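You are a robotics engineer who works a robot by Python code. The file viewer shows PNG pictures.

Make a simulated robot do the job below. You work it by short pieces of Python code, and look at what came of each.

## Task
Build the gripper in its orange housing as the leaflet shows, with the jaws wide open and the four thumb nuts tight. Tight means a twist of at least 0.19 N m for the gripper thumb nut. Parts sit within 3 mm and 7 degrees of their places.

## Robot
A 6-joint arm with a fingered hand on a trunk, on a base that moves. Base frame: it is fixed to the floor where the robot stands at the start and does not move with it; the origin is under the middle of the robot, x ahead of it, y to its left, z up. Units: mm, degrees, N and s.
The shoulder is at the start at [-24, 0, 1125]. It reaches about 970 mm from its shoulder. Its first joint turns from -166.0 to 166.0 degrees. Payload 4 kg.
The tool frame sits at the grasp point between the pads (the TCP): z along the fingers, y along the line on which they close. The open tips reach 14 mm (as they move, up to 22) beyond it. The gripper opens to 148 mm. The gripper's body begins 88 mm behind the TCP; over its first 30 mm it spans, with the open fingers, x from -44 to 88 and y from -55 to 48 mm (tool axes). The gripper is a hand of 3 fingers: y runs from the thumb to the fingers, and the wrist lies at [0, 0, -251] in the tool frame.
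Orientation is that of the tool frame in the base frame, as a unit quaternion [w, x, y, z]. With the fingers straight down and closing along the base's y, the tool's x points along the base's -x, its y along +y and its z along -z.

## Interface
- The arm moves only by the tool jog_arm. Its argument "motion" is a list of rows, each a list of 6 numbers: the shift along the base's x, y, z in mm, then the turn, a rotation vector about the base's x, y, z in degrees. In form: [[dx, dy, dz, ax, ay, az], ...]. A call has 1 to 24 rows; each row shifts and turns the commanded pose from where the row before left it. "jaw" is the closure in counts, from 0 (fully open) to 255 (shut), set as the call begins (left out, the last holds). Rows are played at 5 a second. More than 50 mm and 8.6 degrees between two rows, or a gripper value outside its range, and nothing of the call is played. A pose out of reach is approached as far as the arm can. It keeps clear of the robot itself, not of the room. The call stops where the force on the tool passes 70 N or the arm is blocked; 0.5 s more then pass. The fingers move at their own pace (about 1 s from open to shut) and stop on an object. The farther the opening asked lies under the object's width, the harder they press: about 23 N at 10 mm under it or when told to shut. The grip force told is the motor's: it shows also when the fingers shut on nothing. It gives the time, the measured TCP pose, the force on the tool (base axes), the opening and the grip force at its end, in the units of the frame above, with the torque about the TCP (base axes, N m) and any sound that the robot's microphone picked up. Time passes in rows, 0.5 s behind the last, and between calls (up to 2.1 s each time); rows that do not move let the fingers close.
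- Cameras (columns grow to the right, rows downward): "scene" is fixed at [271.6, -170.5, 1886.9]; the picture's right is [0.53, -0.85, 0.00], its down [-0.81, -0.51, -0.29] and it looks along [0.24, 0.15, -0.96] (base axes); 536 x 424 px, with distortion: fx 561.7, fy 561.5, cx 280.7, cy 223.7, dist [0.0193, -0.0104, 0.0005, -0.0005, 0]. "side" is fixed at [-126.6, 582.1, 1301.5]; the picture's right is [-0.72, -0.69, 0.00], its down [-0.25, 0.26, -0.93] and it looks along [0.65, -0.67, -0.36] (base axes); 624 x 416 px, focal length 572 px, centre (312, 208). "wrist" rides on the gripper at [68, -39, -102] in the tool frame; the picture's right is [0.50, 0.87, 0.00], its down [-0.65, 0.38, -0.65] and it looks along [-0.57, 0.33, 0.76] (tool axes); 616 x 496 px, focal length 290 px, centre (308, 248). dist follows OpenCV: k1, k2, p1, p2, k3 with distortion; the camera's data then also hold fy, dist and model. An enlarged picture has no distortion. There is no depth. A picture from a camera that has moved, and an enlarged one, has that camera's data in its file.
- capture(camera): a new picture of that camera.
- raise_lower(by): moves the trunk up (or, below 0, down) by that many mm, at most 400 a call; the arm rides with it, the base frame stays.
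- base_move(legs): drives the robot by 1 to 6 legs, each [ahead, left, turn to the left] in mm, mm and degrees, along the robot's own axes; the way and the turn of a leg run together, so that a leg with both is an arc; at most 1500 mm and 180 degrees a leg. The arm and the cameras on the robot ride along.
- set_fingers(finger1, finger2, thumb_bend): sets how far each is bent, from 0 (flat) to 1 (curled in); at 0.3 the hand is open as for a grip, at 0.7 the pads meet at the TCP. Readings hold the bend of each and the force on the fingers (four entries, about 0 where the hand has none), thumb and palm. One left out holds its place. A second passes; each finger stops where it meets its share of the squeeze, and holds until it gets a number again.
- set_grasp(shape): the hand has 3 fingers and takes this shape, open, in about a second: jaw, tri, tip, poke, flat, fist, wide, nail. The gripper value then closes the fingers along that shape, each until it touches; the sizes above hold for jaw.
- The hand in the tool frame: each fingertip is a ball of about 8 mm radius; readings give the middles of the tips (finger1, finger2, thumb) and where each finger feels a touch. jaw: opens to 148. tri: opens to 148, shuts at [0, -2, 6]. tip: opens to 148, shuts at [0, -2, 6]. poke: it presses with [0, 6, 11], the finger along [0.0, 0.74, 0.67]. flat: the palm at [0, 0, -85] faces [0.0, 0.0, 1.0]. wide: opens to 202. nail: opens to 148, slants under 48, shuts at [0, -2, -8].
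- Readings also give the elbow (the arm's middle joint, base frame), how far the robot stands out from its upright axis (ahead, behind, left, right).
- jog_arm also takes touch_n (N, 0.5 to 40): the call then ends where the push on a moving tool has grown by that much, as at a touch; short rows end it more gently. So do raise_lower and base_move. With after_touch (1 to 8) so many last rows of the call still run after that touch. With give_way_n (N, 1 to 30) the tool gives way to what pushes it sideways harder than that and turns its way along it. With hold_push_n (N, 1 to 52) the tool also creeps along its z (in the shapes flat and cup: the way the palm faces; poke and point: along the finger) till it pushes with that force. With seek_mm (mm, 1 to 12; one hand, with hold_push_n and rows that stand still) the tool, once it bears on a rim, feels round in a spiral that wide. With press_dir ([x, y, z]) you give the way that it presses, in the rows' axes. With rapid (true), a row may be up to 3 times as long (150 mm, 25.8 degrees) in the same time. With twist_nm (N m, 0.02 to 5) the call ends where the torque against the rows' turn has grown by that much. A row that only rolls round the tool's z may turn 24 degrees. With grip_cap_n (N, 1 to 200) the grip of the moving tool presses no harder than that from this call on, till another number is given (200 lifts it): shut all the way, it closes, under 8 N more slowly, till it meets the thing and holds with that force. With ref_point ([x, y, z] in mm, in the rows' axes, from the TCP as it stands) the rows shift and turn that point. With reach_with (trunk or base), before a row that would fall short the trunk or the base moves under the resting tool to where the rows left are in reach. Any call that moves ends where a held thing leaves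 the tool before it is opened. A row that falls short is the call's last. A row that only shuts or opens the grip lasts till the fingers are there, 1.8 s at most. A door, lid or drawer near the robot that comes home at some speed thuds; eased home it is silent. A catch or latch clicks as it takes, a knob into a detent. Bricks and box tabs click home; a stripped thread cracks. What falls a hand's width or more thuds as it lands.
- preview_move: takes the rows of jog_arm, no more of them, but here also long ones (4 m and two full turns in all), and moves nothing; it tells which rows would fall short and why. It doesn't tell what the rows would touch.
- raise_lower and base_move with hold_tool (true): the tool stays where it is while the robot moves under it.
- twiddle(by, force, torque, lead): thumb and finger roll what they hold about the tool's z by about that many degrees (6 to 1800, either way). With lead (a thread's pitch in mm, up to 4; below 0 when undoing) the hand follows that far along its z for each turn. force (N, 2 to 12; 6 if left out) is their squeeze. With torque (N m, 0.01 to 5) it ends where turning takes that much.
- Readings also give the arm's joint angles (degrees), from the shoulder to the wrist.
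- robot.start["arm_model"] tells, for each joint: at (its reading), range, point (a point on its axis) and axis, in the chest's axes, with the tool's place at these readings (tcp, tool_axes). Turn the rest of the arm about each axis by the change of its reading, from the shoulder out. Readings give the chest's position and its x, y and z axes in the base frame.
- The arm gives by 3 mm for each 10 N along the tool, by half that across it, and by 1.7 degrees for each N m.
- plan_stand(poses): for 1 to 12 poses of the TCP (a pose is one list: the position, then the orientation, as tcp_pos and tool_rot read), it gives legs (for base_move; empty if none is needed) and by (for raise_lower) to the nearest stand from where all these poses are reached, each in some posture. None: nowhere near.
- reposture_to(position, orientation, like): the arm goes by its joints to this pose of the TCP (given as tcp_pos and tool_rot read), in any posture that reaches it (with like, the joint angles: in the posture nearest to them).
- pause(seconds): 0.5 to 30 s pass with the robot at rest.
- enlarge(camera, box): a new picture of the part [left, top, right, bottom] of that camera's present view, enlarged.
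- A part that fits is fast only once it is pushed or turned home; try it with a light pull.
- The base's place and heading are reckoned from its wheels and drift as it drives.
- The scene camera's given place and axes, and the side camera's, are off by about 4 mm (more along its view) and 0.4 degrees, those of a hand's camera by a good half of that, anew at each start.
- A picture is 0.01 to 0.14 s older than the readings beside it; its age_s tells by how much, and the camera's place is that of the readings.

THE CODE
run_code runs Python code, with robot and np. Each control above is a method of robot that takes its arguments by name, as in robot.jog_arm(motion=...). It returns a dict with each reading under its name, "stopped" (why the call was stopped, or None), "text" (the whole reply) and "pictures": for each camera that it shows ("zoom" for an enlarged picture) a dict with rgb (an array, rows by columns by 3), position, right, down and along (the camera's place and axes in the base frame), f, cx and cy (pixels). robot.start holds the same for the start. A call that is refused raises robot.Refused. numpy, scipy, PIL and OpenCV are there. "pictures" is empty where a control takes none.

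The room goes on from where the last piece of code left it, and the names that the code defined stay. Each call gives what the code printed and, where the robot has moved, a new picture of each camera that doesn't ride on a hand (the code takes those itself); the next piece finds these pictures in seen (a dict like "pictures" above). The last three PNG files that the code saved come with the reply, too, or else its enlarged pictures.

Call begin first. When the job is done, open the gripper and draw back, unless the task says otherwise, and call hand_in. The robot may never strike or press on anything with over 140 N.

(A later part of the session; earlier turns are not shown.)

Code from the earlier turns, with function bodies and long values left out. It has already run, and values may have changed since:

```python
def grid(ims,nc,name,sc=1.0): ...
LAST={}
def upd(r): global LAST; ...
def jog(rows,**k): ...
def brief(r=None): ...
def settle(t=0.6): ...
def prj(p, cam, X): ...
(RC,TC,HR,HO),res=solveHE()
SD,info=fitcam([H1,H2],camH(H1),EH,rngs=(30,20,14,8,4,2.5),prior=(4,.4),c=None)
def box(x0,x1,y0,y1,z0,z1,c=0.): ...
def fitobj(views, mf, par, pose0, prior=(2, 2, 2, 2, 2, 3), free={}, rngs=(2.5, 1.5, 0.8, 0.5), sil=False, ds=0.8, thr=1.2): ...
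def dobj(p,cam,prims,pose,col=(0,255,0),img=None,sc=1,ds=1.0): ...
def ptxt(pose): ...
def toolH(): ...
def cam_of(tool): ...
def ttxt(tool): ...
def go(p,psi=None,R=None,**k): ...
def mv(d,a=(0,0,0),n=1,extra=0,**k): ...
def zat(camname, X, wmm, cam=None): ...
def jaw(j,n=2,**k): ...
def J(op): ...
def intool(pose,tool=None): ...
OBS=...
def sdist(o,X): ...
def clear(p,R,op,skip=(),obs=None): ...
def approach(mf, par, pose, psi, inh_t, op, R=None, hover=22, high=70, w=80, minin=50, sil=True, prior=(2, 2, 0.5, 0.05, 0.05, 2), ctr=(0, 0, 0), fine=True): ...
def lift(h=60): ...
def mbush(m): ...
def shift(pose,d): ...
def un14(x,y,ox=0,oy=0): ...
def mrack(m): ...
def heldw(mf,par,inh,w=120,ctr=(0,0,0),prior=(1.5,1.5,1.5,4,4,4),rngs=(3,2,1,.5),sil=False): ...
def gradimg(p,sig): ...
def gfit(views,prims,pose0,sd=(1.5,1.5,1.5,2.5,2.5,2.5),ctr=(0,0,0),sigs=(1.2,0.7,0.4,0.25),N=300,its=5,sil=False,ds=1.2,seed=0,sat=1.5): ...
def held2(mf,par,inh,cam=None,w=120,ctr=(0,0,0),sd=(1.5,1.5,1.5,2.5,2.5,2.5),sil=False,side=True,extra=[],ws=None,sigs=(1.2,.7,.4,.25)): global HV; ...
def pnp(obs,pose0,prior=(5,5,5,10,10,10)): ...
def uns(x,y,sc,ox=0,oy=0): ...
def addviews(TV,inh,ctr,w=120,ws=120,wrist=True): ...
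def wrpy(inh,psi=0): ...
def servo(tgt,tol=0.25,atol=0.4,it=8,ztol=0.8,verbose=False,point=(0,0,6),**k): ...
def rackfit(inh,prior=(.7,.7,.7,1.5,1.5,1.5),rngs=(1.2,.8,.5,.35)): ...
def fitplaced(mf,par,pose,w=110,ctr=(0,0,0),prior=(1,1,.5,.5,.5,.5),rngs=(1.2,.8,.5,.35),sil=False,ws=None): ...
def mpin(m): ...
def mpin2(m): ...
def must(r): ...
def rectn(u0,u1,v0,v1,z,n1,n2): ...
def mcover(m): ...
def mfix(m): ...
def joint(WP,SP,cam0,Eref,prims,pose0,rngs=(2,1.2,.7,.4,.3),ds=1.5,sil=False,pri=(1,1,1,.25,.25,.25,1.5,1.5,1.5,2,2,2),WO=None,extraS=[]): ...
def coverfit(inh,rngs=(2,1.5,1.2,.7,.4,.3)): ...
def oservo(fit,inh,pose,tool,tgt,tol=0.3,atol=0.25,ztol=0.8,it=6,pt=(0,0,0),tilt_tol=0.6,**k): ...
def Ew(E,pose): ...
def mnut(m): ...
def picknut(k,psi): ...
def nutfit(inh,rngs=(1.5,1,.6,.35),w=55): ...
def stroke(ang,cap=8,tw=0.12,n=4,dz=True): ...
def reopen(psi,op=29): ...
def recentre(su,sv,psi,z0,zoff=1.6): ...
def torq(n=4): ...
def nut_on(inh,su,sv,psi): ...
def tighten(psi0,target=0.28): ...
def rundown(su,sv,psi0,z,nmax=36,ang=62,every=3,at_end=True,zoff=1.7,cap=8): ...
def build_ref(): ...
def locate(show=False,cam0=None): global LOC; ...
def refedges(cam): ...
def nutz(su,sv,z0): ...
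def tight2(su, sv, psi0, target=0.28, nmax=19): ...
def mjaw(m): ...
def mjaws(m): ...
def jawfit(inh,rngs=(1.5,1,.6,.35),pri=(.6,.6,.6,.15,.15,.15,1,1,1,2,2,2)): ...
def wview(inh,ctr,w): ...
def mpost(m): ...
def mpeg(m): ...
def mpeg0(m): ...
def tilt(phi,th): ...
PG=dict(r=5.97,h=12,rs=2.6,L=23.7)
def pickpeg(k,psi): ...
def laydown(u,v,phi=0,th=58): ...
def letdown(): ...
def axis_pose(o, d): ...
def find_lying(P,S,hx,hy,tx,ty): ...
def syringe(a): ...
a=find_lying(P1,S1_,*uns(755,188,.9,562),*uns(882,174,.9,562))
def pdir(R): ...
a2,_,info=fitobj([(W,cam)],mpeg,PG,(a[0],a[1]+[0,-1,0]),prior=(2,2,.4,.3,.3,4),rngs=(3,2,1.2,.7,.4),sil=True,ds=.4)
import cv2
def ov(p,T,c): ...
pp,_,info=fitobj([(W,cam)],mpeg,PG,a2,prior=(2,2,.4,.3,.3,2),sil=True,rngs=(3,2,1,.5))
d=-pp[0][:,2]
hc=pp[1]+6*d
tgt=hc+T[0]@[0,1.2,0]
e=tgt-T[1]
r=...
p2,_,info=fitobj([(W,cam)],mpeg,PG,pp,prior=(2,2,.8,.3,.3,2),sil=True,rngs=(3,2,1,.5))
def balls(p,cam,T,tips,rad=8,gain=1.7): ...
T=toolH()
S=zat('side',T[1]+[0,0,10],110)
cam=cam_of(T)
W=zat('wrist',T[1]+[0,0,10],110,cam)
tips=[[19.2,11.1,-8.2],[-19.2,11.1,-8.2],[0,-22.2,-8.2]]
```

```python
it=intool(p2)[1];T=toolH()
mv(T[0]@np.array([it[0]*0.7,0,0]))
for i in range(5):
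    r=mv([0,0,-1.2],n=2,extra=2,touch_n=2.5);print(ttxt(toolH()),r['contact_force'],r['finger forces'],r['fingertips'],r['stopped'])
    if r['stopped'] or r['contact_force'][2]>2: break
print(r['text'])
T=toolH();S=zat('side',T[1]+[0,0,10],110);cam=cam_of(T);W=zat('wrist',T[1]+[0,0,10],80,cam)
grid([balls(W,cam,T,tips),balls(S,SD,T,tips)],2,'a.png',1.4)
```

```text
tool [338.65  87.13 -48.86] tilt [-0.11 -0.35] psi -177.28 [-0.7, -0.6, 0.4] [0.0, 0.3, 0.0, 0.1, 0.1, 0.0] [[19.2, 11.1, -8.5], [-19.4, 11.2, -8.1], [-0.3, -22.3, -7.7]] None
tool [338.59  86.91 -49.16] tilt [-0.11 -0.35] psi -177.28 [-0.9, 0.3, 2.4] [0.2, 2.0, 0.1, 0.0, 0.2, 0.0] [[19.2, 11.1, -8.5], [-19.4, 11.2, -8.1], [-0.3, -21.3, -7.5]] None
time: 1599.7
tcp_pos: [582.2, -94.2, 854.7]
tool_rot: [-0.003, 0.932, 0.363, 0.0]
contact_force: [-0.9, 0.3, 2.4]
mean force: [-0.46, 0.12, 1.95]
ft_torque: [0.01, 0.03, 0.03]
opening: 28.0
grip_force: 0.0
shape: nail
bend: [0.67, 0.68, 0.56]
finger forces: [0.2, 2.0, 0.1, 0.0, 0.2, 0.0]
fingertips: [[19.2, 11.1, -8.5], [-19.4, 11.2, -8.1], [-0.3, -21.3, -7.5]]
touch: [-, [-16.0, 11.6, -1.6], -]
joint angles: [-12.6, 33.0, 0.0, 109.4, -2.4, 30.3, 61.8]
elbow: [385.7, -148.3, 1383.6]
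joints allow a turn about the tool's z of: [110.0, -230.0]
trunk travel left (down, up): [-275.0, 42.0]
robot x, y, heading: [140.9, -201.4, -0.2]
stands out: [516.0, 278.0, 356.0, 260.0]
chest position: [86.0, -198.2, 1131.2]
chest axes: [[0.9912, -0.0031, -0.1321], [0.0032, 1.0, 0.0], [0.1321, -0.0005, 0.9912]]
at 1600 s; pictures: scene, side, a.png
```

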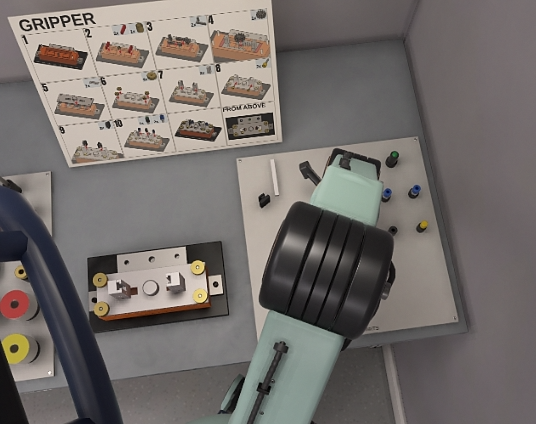

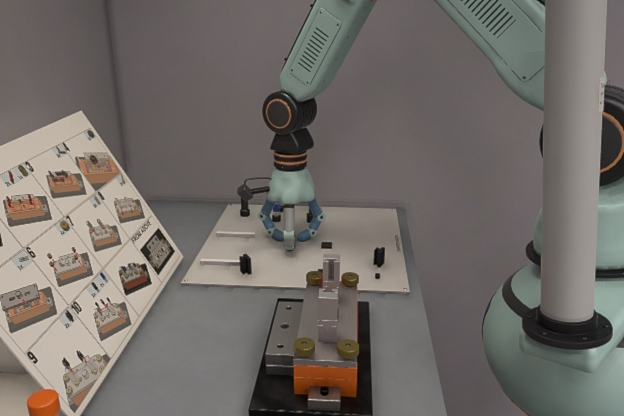

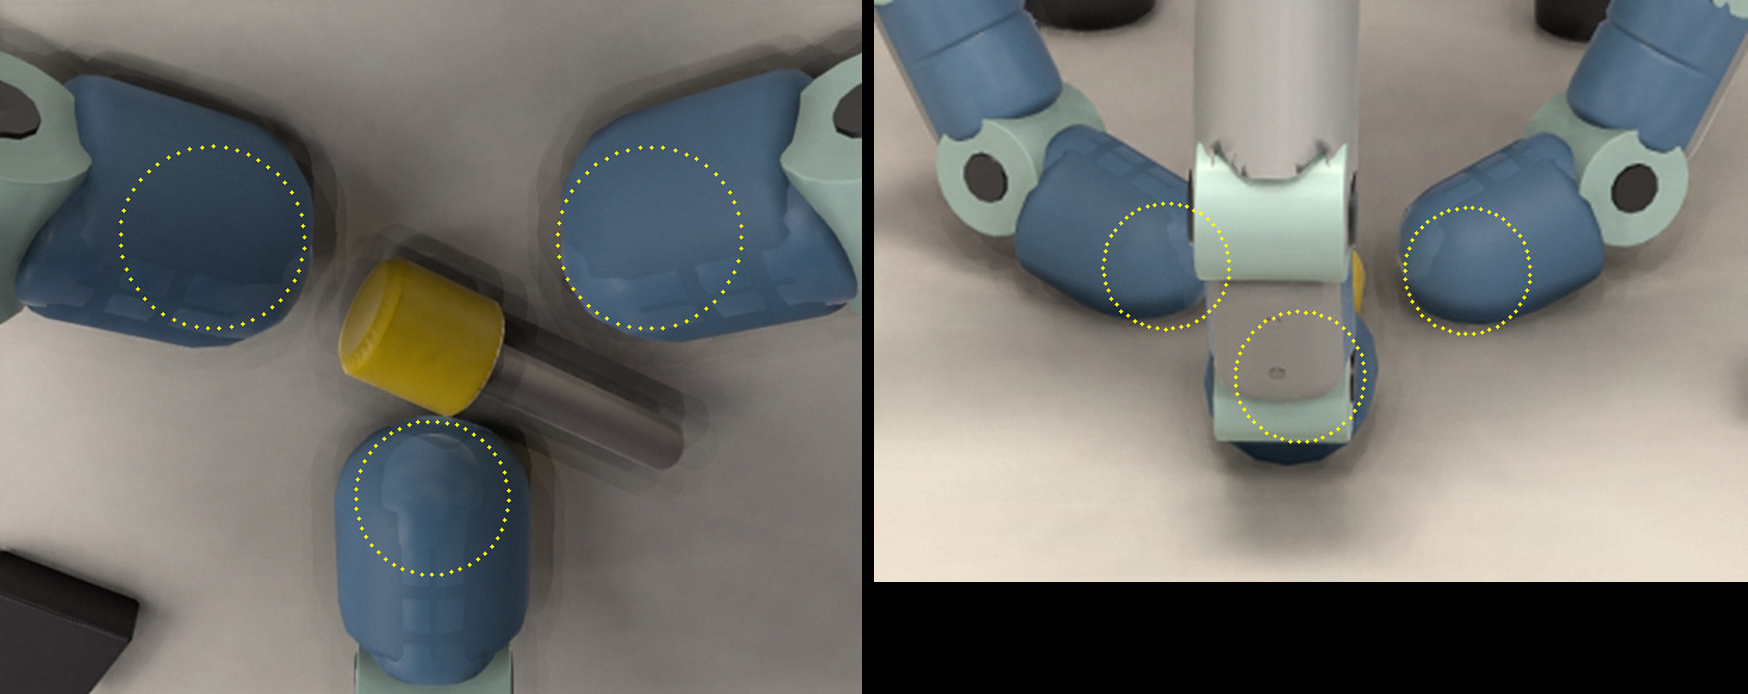

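```python
r=jog([[0]*6]*5,hold_push_n=3);print(ttxt(toolH()),r['contact_force'],r['finger forces'],r.get('touch'))
r=jog([[0]*6]*10,jaw=255,grip_cap_n=5,hold_push_n=3);print(r['text'])
T=toolH();cam=cam_of(T);W=zat('wrist',T[1]+[0,0,10],60,cam);S=zat('side',T[1]+[0,0,10],110)
grid([balls(W,cam,T,r['fingertips']),balls(S,SD,T,r['fingertips'])],2,'a.png',1.4)
```

```text
tool [338.59  86.91 -49.16] tilt [-0.01 -0.39] psi -177.28 [-0.7, -0.3, 2.3] [0.1, 2.2, 0.0, 0.0, 0.1, 0.0] [None, [-16.0, 10.2, 0.3], None]
time: 1603.1
tcp_pos: [582.4, -95.3, 855.7]
tool_rot: [-0.003, 0.932, 0.363, 0.0]
contact_force: [0.7, 0.0, 3.3]
mean force: [0.07, 0.0, 2.61]
ft_torque: [0.02, -0.02, -0.01]
opening: 12.0
grip_force: 5.2
shape: nail
bend: [0.73, 0.72, 0.6]
finger forces: [4.1, 4.8, 0.0, 0.0, 4.1, 0.0]
fingertips: [[11.3, 7.0, -8.6], [-11.3, 7.0, -9.2], [0.3, -14.1, -8.8]]
touch: [[6.7, 5.1, -5.9], [-6.8, 4.2, -7.3], [0.1, -9.4, -7.5]]
joint angles: [-12.5, 33.1, 0.0, 109.4, -2.4, 30.2, 61.8]
elbow: [381.6, -149.4, 1385.7]
joints allow a turn about the tool's z of: [110.0, -230.0]
trunk travel left (down, up): [-275.0, 42.0]
robot x, y, heading: [140.9, -201.4, -0.2]
stands out: [509.0, 278.0, 356.0, 260.0]
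chest position: [86.1, -198.1, 1131.2]
chest axes: [[0.9912, -0.0031, -0.1321], [0.0031, 1.0, 0.0], [0.1321, -0.0004, 0.9912]]
at 1603 s; pictures: scene, side, a.png
```

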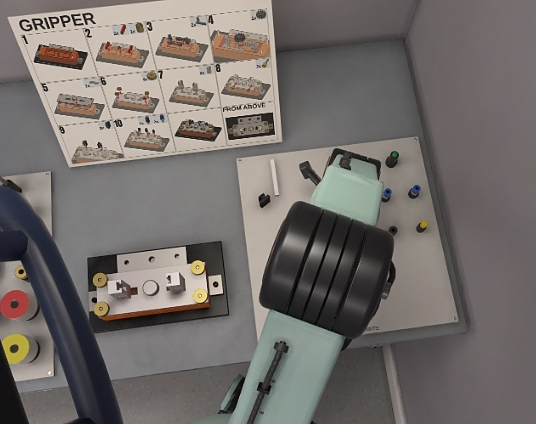

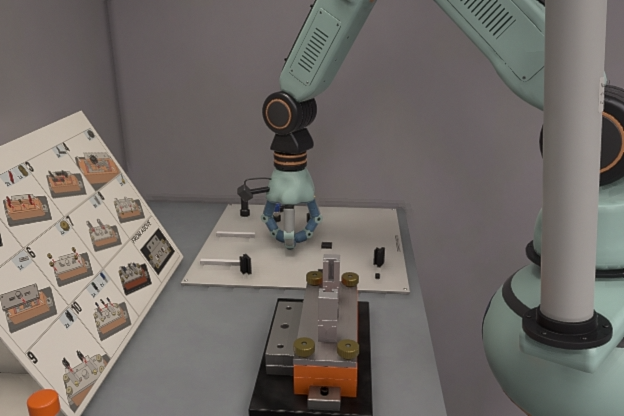

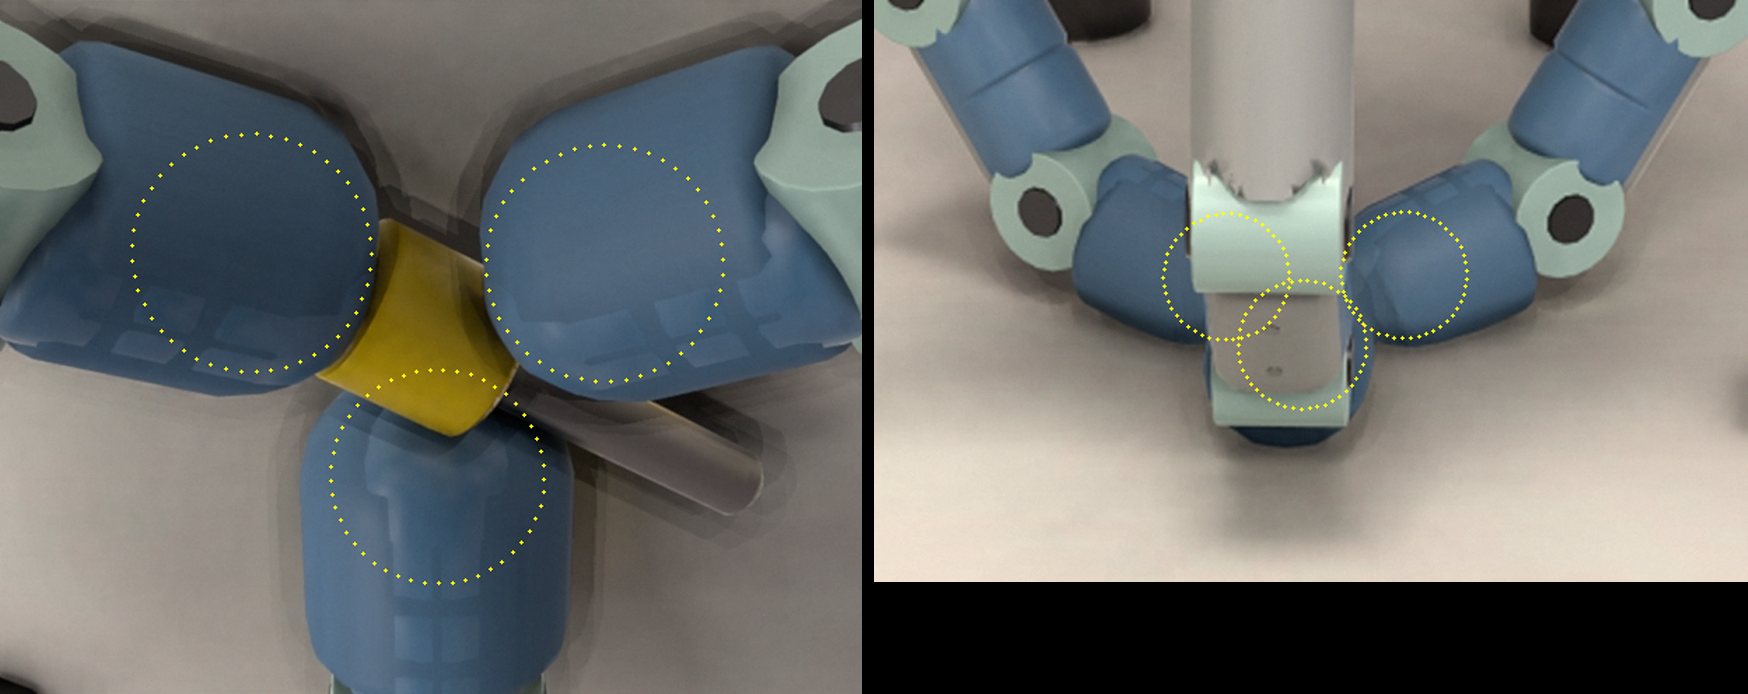

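```python
r=mv([0,0,6],n=2);print(r['opening'],r['finger forces'],r['fingertips'],r.get('touch'),r['stopped'])
ims=[]
T=toolH();cam=cam_of(T);ims.append(zat('wrist',T[1]+[6,0,9],60,cam)['rgb'])
for i in range(2):
    r=upd(robot.pause(seconds=3));print(r['opening'],r['finger forces'],r['fingertips'],r.get('touch'))
    ims.append(zat('wrist',T[1]+[6,0,9],60,cam)['rgb'])
grid([np.clip(i*1.7,0,255).astype(np.uint8) for i in ims],3,'a.png',1.0)
```

```text
12.0 [3.2, 3.7, 0.0, 0.0, 3.2, 0.0] [[11.3, 7.0, -8.6], [-11.3, 7.0, -9.2], [0.3, -14.1, -8.8]] [[5.4, 2.8, -6.5], [-5.8, 3.5, -8.5], [-0.2, -7.2, -8.9]] None
12.0 [3.1, 3.4, 0.0, 0.0, 3.1, 0.0] [[12.0, 5.8, -8.3], [-11.3, 7.0, -9.2], [0.3, -14.1, -8.8]] [[5.7, 4.1, -6.7], [-6.0, 4.5, -8.0], [-0.3, -6.8, -9.6]]
11.9 [2.8, 3.5, 0.1, 0.0, 3.4, 0.0] [[11.6, 6.2, -9.0], [-11.3, 7.0, -9.2], [0.3, -14.1, -8.8]] [[6.2, 4.0, -7.5], [-5.6, 3.9, -7.8], [-0.6, -7.4, -8.6]]
at 1610 s; pictures: scene, side, a.png
```

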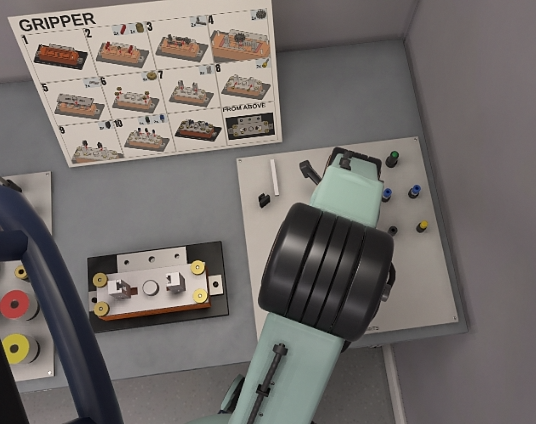

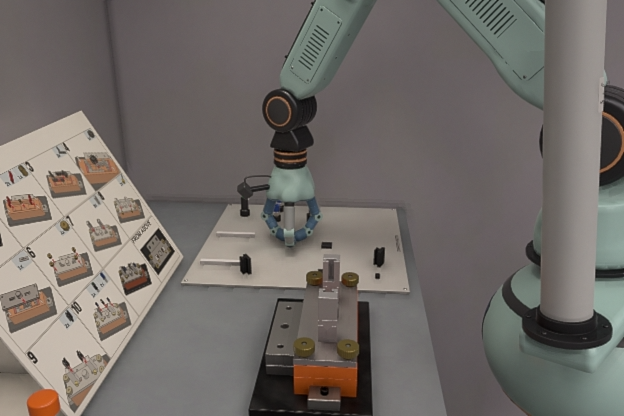

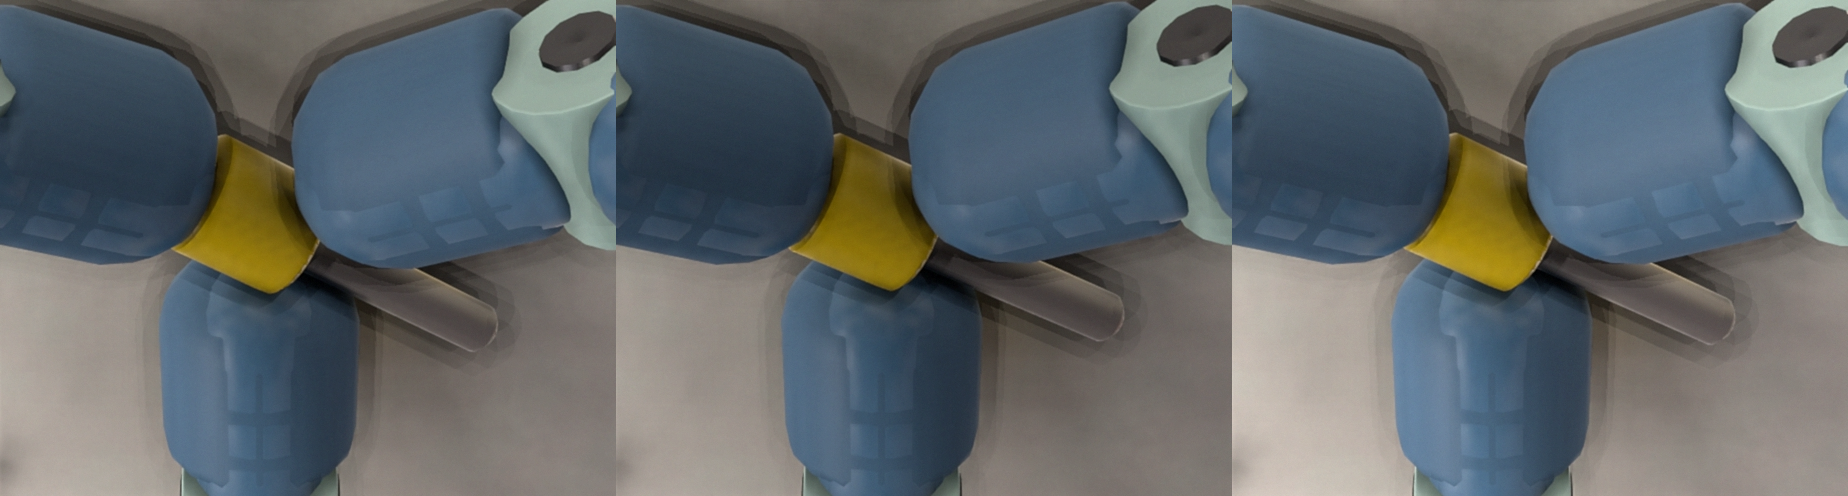

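```python
r=mv([0,0,8],n=2);print(r['opening'],r['finger forces'],r['fingertips'],r.get('touch'),r['stopped'])
ims=[];inh=intool(p2,(T[0],np.array([340.41,84.87,-48.36])));inh=(inh[0],np.array([0,-7.,-9.]))
for i in range(3):
    inh,im=heldw(mpeg,PG,inh,w=55,ctr=(0,0,-15),sil=True,prior=(1.5,1.5,1.5,4,4,4),rngs=(2,1,.5));ims.append(im)
    print(pdir(toolH()[0]@inh[0]))
    if i<2: r=upd(robot.pause(seconds=5));print(r['opening'],r['finger forces'],r['fingertips'],r.get('touch'))
grid(ims,3,'a.png',1.0)
```

```text
11.9 [2.8, 3.5, 0.1, 0.0, 3.4, 0.1] [[11.6, 6.2, -9.0], [-11.3, 7.0, -9.2], [0.3, -14.1, -8.8]] [[5.9, 3.9, -6.5], [-5.7, 3.7, -7.6], [0.2, -8.5, -8.8]] None
in hand [ 0.49 -7.27 -8.81] world rpy [ 87.65  -2.64 -88.91] n=71 inl=69 med=0.04
az 1.0 slope -2.4
11.9 [2.7, 3.5, 0.0, 0.0, 3.4, 0.0] [[11.6, 6.2, -9.0], [-11.3, 7.0, -9.2], [0.3, -14.1, -8.8]] [[5.9, 4.2, -7.6], [-5.6, 4.1, -7.9], [-0.8, -8.0, -8.5]]
in hand [ 0.45 -7.28 -8.83] world rpy [ 87.7   -2.64 -88.76] n=70 inl=68 med=0.03
az 1.1 slope -2.3
11.9 [3.1, 3.9, 0.1, 0.0, 3.5, 0.0] [[11.5, 7.2, -8.7], [-11.3, 7.0, -9.2], [0.3, -14.1, -8.8]] [[6.6, 4.6, -7.1], [-6.3, 4.3, -8.5], [0.2, -7.2, -8.9]]
in hand [ 0.45 -7.2  -8.79] world rpy [ 87.8   -2.68 -89.84] n=69 inl=67 med=0.03
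az 0.1 slope -2.2
at 1621 s; pictures: scene, side, a.png
```

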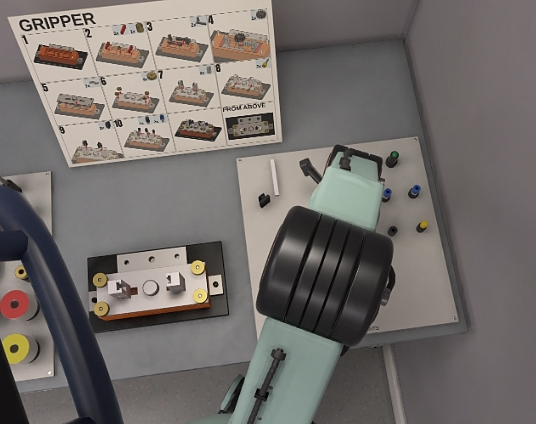

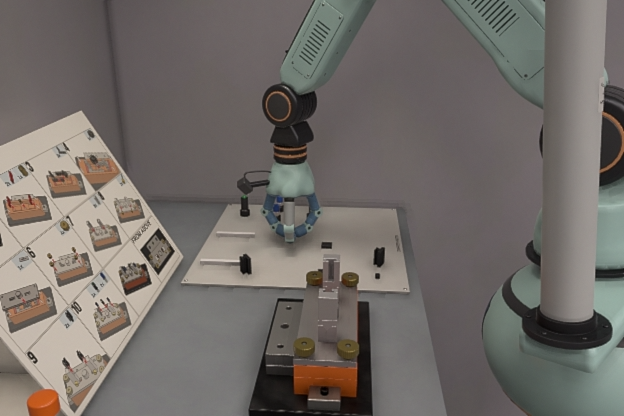

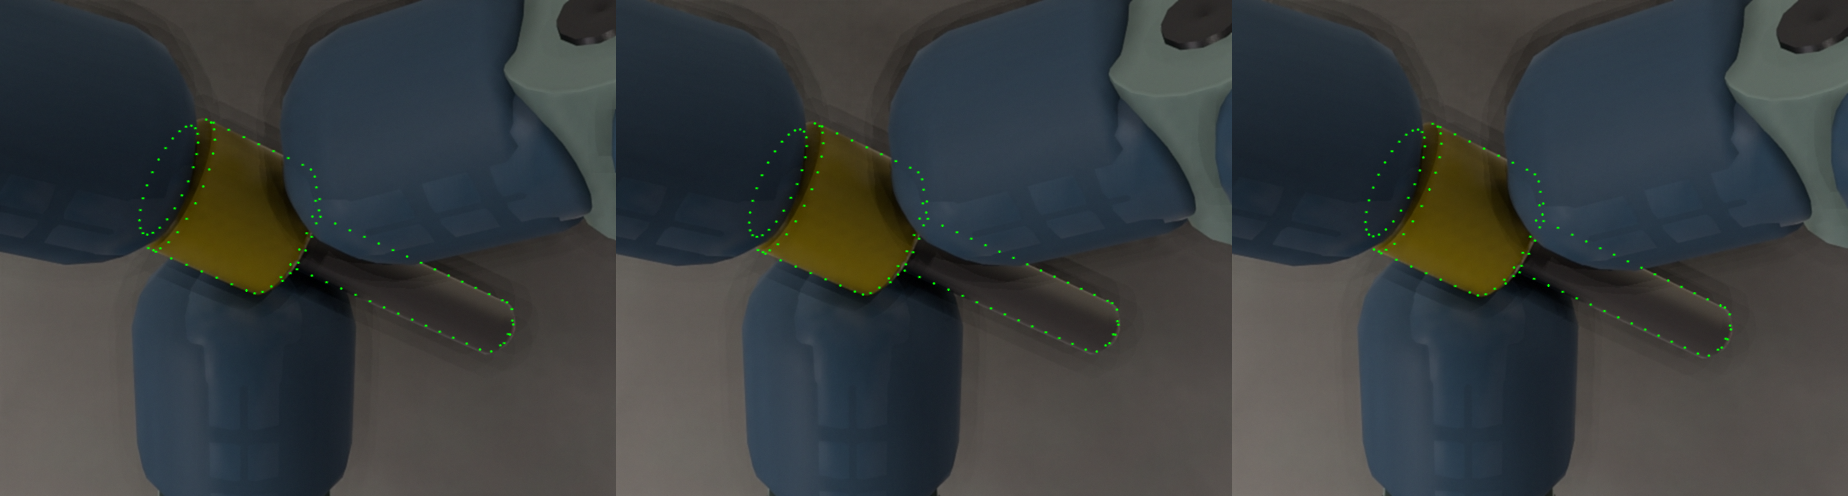

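```python
print(OBS['w1'],OBS['w2'])
A=zat('side',[360,187,-42],110);B=zat('side',[327,20,-42],60);C=zat('scene',[241,187,-42],110)
cam=cam_of(toolH());D=zat('wrist',[360,170,-42],90,cam);E=zat('wrist',[327,20,-42],50,cam)
grid([np.clip(p['rgb']*1.4,0,255).astype(np.uint8) for p in (A,B,C,D,E)],3,'a.png',1.0)
```

```text
('box', array([236., 152., -45.]), array([246., 222., -38.]), 0.0) ('box', array([355., 152., -45.]), array([365., 222., -38.]), 0.0)
at 1621 s; pictures: a.png
```

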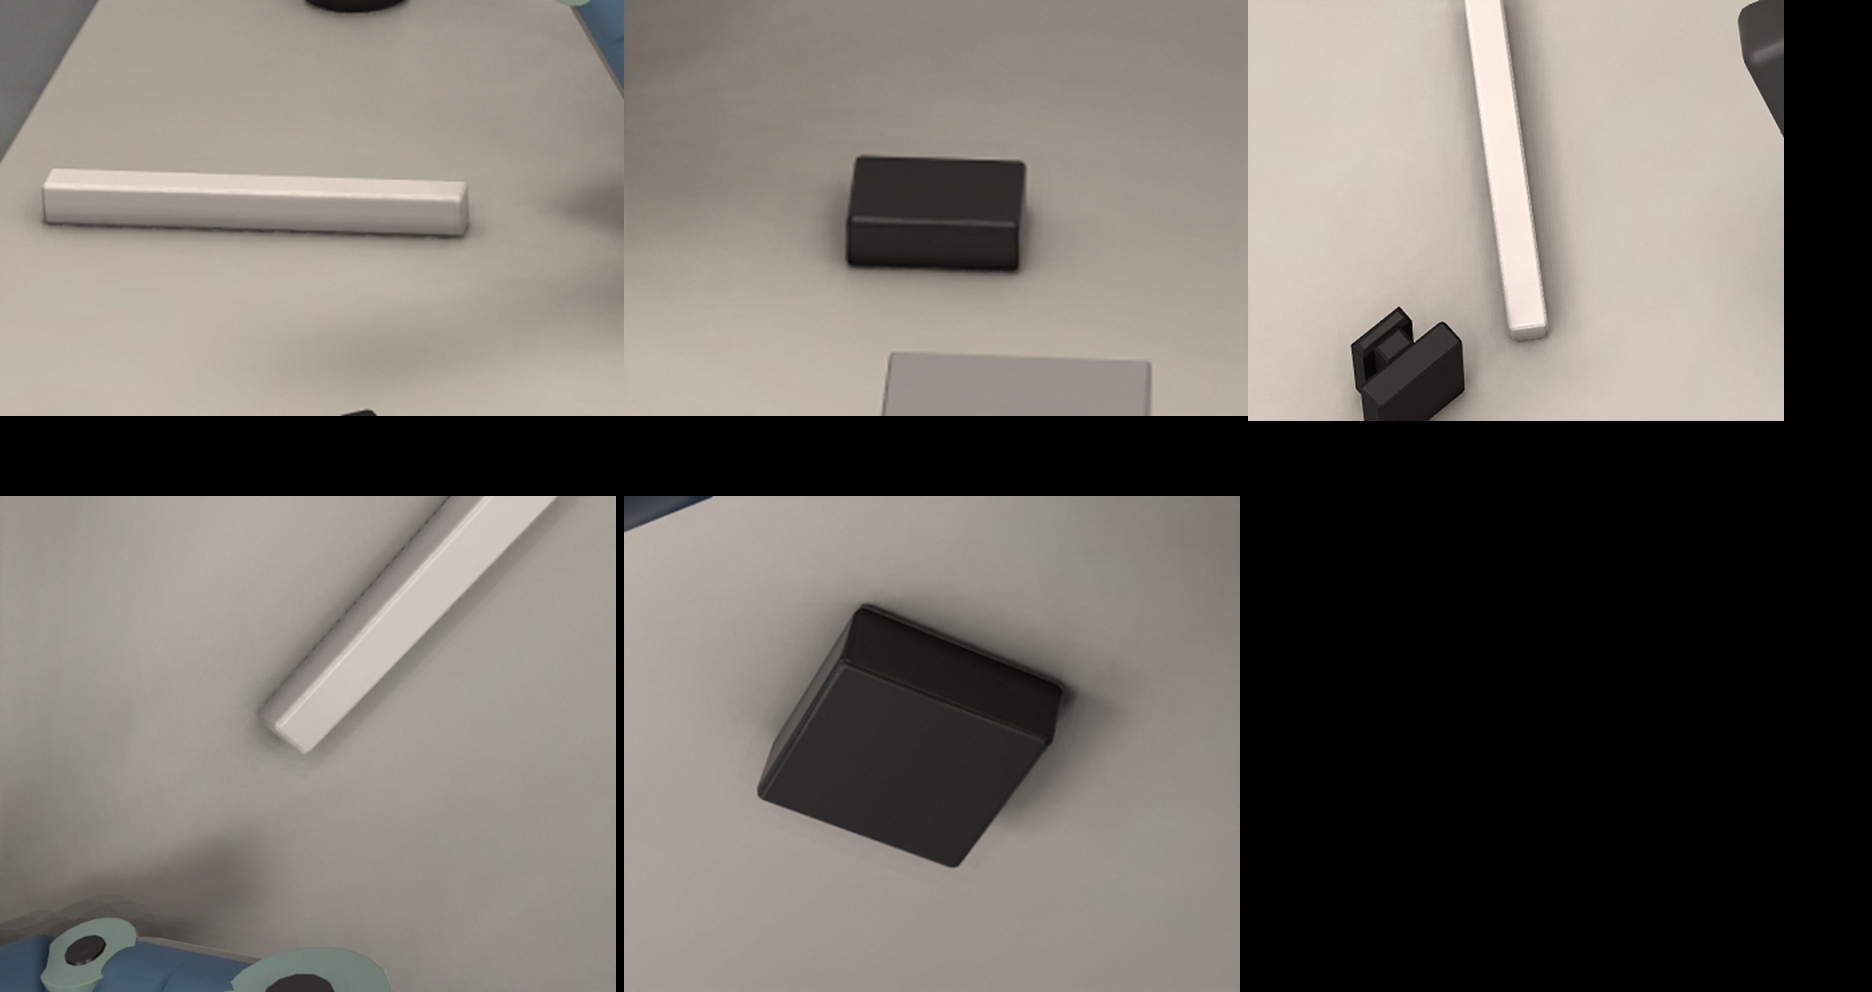

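```python
def mbox(m): return [box(-m['a'],m['a'],-m['b'],m['b'],-m['h'],0)]
cam=cam_of(toolH())
RS=dict(a=8.,b=8.,h=5.)
rp,RS,info=fitobj([(E,cam),(B,SD)],mbox,RS,(np.eye(3),np.array([327,20,-40.3])),prior=(3,3,1,.05,.05,3),free=dict(a=1,b=1,h=1),rngs=(4,2.5,1.5,.8,.5))
print(ptxt(rp),RS,info)
i1=dobj(E,cam,mbox(RS),rp,ds=1.5);i2=dobj(B,SD,mbox(RS),rp,ds=1.5)
must(mv([0,0,12],n=3))
must(go([316,20,-20],-178.5,step=15))
cam=cam_of(toolH());W=zat('wrist',[325,20,-32],80,cam)
rp2,_,info=fitobj([(W,cam)],mbox,RS,rp,prior=(2,2,.3,.05,.05,.5),rngs=(3,2,1,.5));print(ttxt(toolH()),ptxt(rp2),info,LAST['opening'])
grid([i1,i2,dobj(W,cam,mbox(RS),rp2,ds=1.5)],3,'a.png',1.0)
```

```text
t=[325.3   19.33 -39.05] rpy=[-0.   -0.01  0.04] {'a': np.float64(8.758739119289098), 'b': np.float64(9.35716221254833), 'h': np.float64(5.938141063963691)} n=271 inl=214 med=0.07
tool [315.1   20.18 -19.44] tilt [0.31 0.11] psi -178.26 t=[326.25  19.14 -38.95] rpy=[-0.   -0.01  0.01] n=85 inl=52 med=0.08 13.0
at 1623 s; pictures: scene, side, a.png
```

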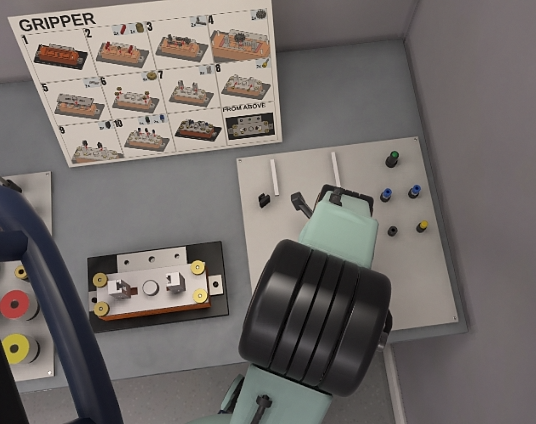

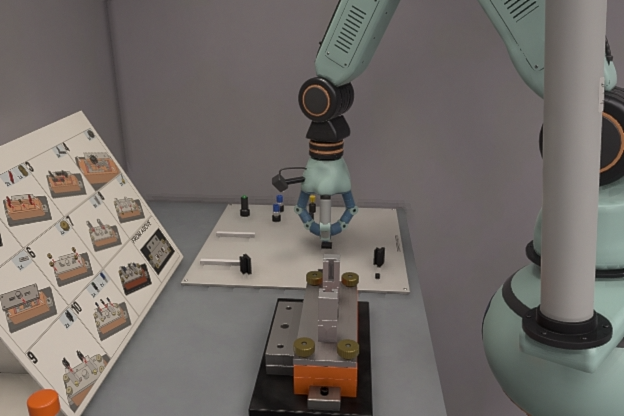

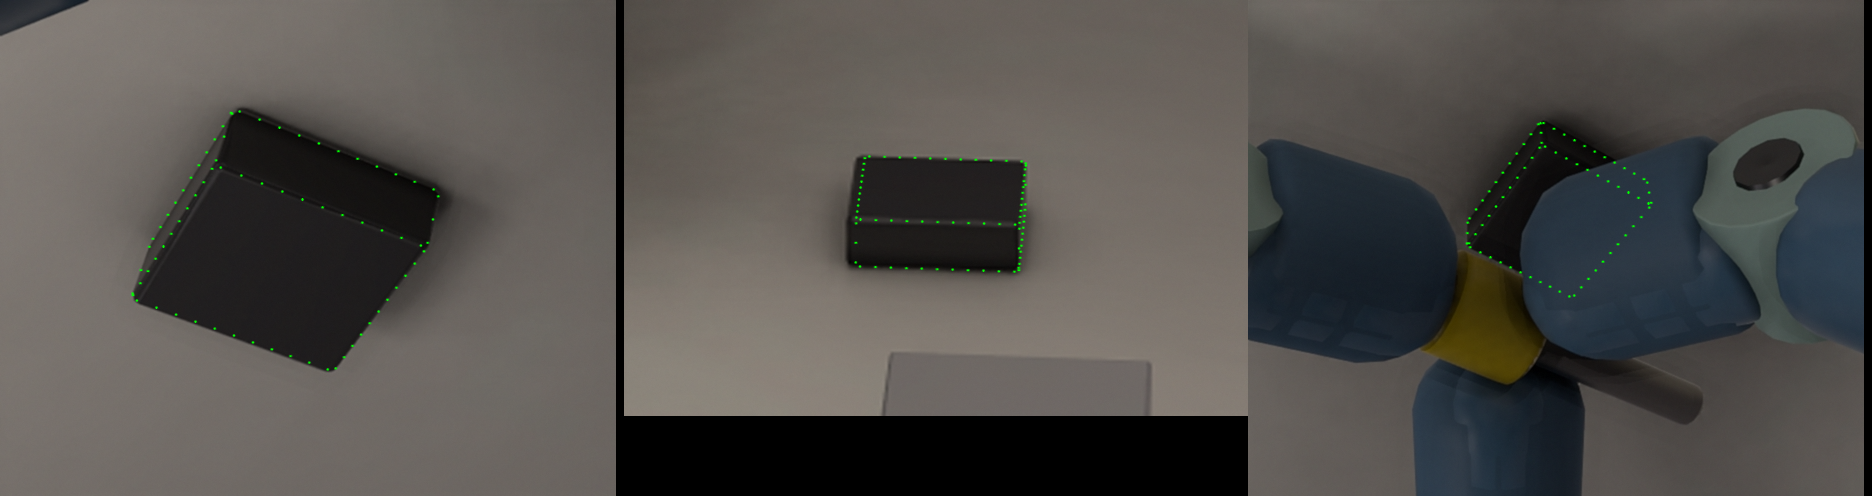

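```python
def restfix(w=70):
    cam=cam_of(toolH());W=zat('wrist',[322,20,-35],w,cam)
    r2,_,info=fitobj([(W,cam)],mbox,RS,rp,prior=(2,2,.3,.05,.05,.5),rngs=(3,2,1,.5));print(ttxt(toolH()),ptxt(r2),info);return r2,dobj(W,cam,mbox(RS),r2,ds=1.5)
def onrest(inh,r2):
    T=toolH();rim=T[1]+T[0]@(inh[1]+inh[0]@[0,0,-11]);e=r2[1]+[-RS['a']+3,0,6]-rim;print('err',e);return e
inh,im0=heldw(mpeg,PG,inh,w=55,ctr=(0,0,-15),sil=True,prior=(1.5,1.5,1.5,4,4,4),rngs=(2,1,.5));print(pdir(toolH()[0]@inh[0]))
e=onrest(inh,rp2);mv([e[0],e[1],0]);must(mv([0,0,e[2]+5],n=5,touch_n=2))
r2,im1=restfix();e=onrest(inh,r2)
grid([im0,im1,zat('side',[318,20,-33],70)['rgb']],3,'a.png',1.0)
```

```text
in hand [ 0.93 -7.32 -9.47] world rpy [ 87.26  -3.04 -90.17] n=69 inl=61 med=0.07
az -0.3 slope -2.7
err [  1.77  -1.74 -22.44]
tool [316.69  19.76 -37.64] tilt [0.31 0.11] psi -178.26 t=[325.87  19.12 -39.07] rpy=[-0.   -0.01 -0.19] n=44 inl=28 med=0.09
err [-0.2  -1.33 -4.35]
at 1625 s; pictures: scene, side, a.png
```

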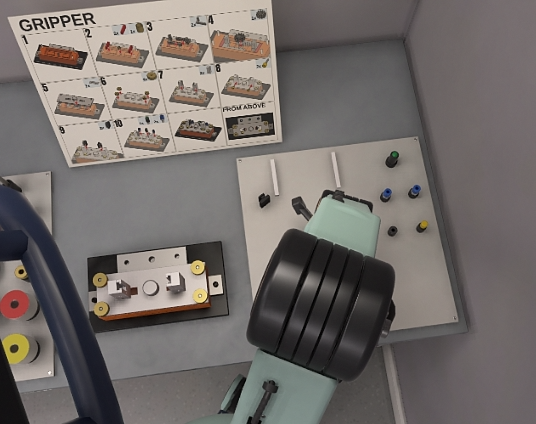

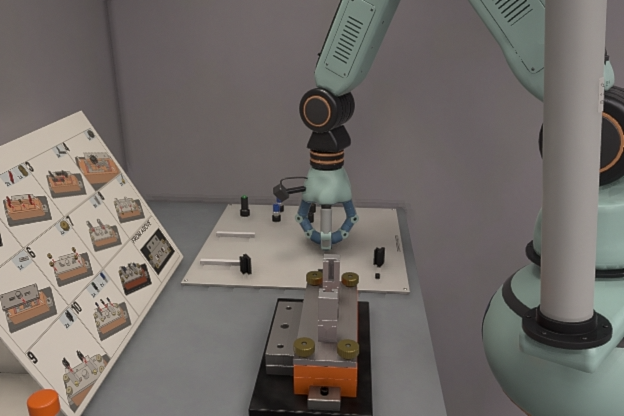

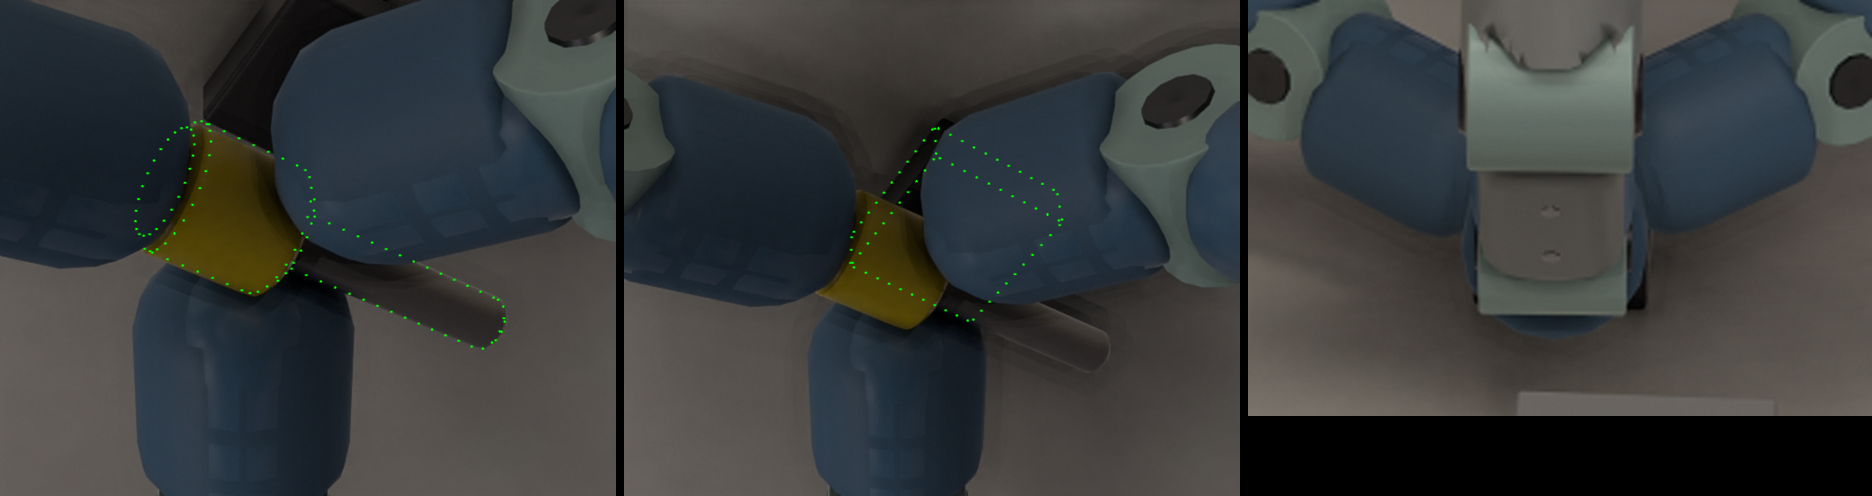

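```python
mv([0,-1.0,0]);r=mv([0,0,-7],n=12,touch_n=1.2);brief();print(ttxt(toolH()),r['finger forces'],r.get('touch'))
ims=[zat('wrist',[322,20,-35],70,cam_of(toolH()))['rgb']]
if r['stopped']:
    jaw(255,2,grip_cap_n=1.5)
    for op in(14,17,22,28): jaw(J(op),3);print(op,LAST['opening'],LAST['contact_force'])
    settle(1)
    ims.append(zat('wrist',[322,20,-35],70,cam_of(toolH()))['rgb'])
    must(mv([0,0,25],n=5));settle(2)
    ims.append(zat('wrist',[322,20,-35],70,cam_of(toolH()))['rgb'])
grid([np.clip(i*1.6,0,255).astype(np.uint8) for i in ims],3,'a.png',1.0)
```

```text
pos [ 515.7 -121.4  860.4] rpy [   0.13   -0.3  -138.42] F [-0.7, 0.1, 0.7] T [-0.03, -0.02, 0.0] open 12.8 grip 4.5 STOP:stopped in row 11: the force on the tool changed by as much as was asked; the commanded pose now lies on the row's line, as far along as the tool got
tool [316.88  18.42 -43.44] tilt [0.31 0.11] psi -178.26 [3.3, 4.1, 0.1, 0.0, 3.4, 0.1] [[6.1, 4.5, -7.0], [-6.3, 2.6, -9.2], [0.3, -8.2, -8.9]]
14 14.4 [0.1, -0.3, 0.5]
17 16.4 [-0.9, 0.6, 0.4]
22 20.7 [-0.5, 0.3, 0.7]
28 27.0 [0.2, -0.1, 0.0]
at 1637 s; pictures: scene, side, a.png
```

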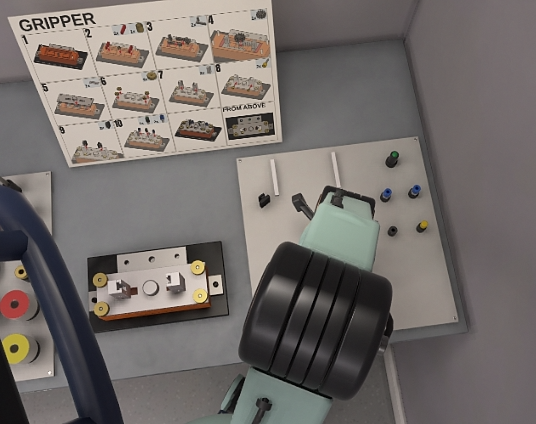

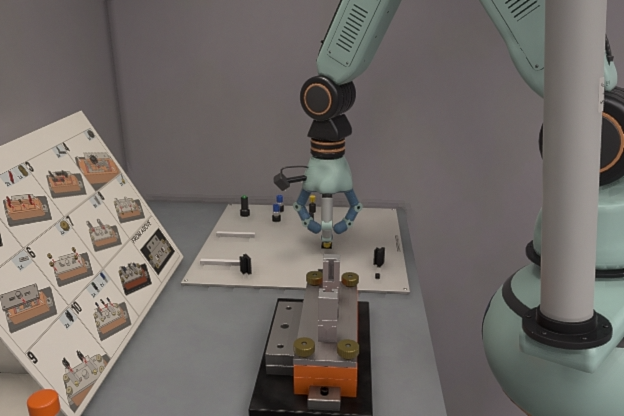

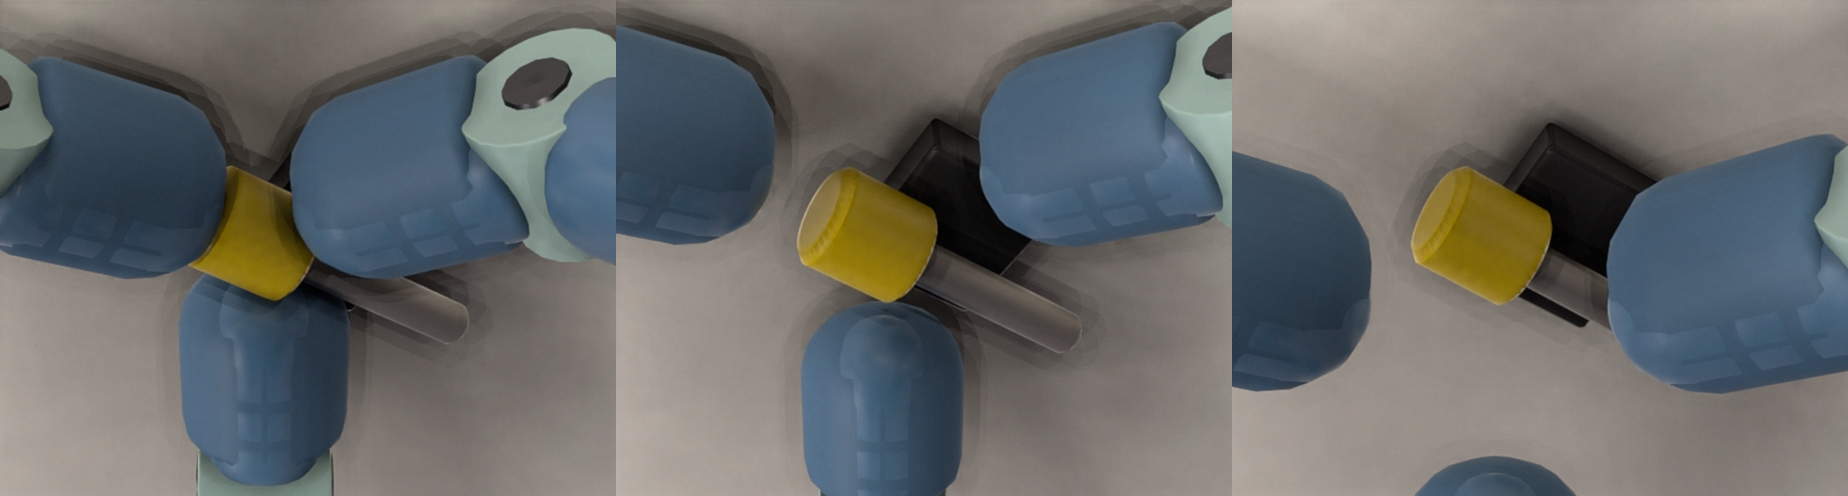

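```python
must(mv([0,0,50],n=3))
upd(robot.set_grasp(shape='tip'));jaw(J(24),6,grip_cap_n=200)
must(go([317,19,-5],-178.5))
cam=cam_of(toolH());W=zat('wrist',[322,20,-35],70,cam)
p0=axis_pose([309.5,19.5,-30.6],[np.cos(.235),0,-np.sin(.235)])
pp,_,info=fitobj([(W,cam)],mpeg,PG,p0,prior=(2,2,.4,.5,.5,3),sil=True,rngs=(3,2,1,.5))
r2,_,info2=fitobj([(W,cam)],mbox,RS,rp,prior=(2,2,.3,.05,.05,.5),rngs=(3,2,1,.5))
print(ttxt(toolH()),pp[1],pdir(pp[0]),info,ptxt(r2),info2)
im=dobj(W,cam,mpeg(PG),pp,ds=1.5)
grid([im,dobj(W,cam,mbox(RS),r2,ds=1.5),dobj(zat('side',[318,20,-33],60),SD,mpeg(PG),pp,ds=1.5)],3,'a.png',1.0)
```

```text
tool [318.74  18.46  -5.24] tilt [-0.16  0.16] psi -178.88 [309.85  19.65 -30.73] az -8.0 slope -13.3 n=102 inl=66 med=0.10 t=[325.48  19.78 -39.04] rpy=[-0.   -0.01  0.09] n=73 inl=49 med=0.08
at 1644 s; pictures: scene, side, a.png
```

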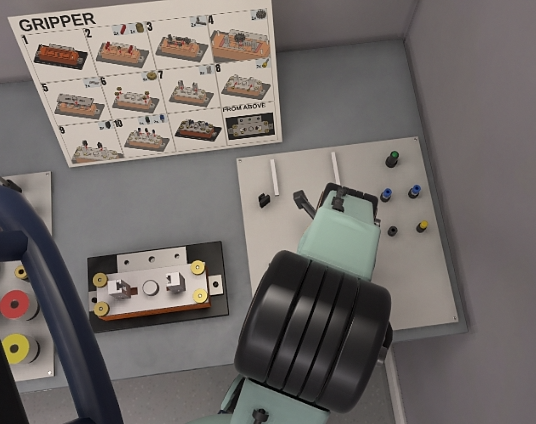

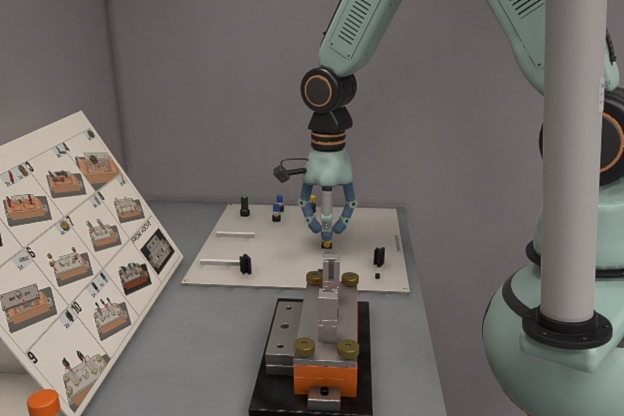

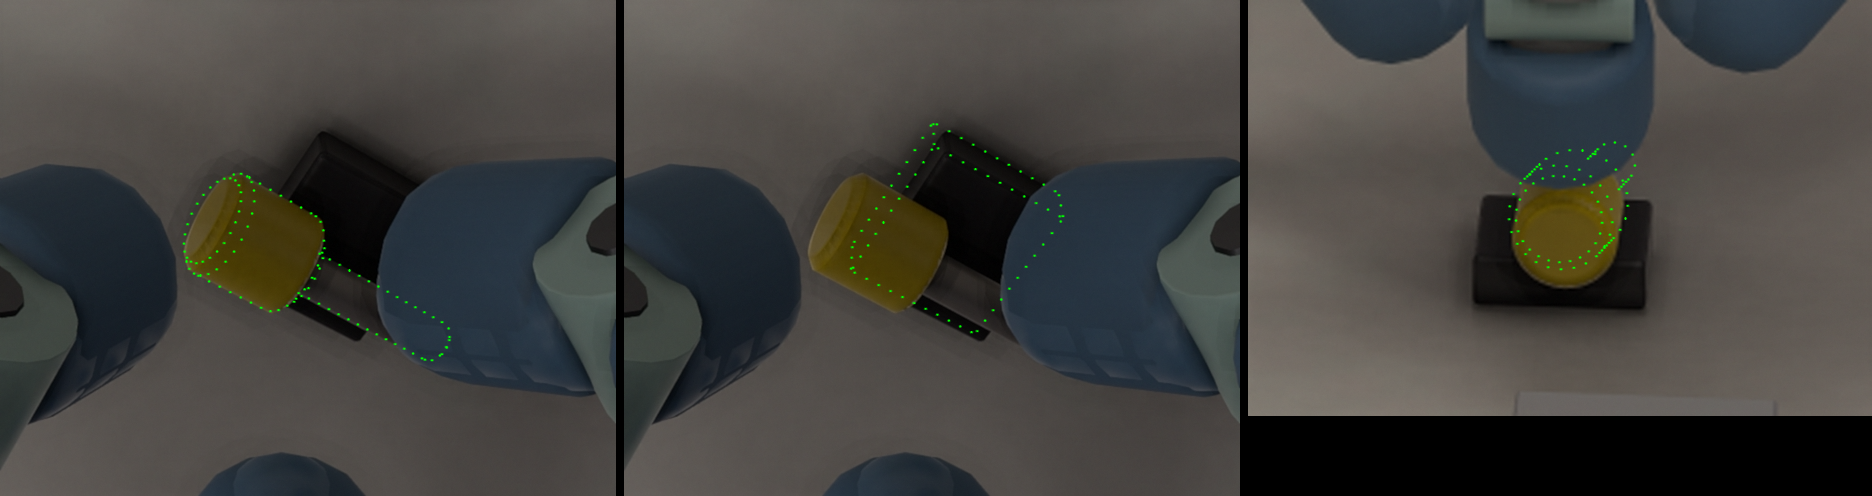

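```python
S=zat('side',[318,20,-33],60)
for sl in (0,-7,-13):
    p0=axis_pose([309.5,19.5,-33.1-11*np.sin(np.radians(sl))],[np.cos(np.radians(sl)),0,np.sin(np.radians(sl))])
    pp,_,info=fitobj([(W,cam),(S,SD)],mpeg,PG,p0,prior=(2,2,2,6,6,6),sil=True,rngs=(2,1.2,.7,.4),ds=.5)
    print(pp[1],pdir(pp[0]),info)
    if sl==-7: pk=pp
r2,_,info2=fitobj([(W,cam),(S,SD)],mbox,RS,(rp[0],rp[1]+[1.3,0,-.3]),prior=(2,2,1,.05,.05,.5),rngs=(1.5,1,.5));print(ptxt(r2),info2)
grid([dobj(W,cam,mpeg(PG),pk,ds=1.5),dobj(W,cam,mbox(RS),r2,ds=1.5),dobj(S,SD,mpeg(PG),pk,ds=1.5)],3,'a.png',1.0)
```

```text
[309.66  18.93 -32.57] az -2.0 slope -0.5 n=250 inl=223 med=0.09
[309.67  18.94 -32.53] az -2.1 slope -0.7 n=250 inl=222 med=0.09
[309.67  18.95 -32.5 ] az -2.2 slope -0.9 n=250 inl=222 med=0.09
t=[327.18  19.51 -39.79] rpy=[-0.   -0.    0.43] n=190 inl=136 med=0.11
at 1644 s; pictures: a.png
```

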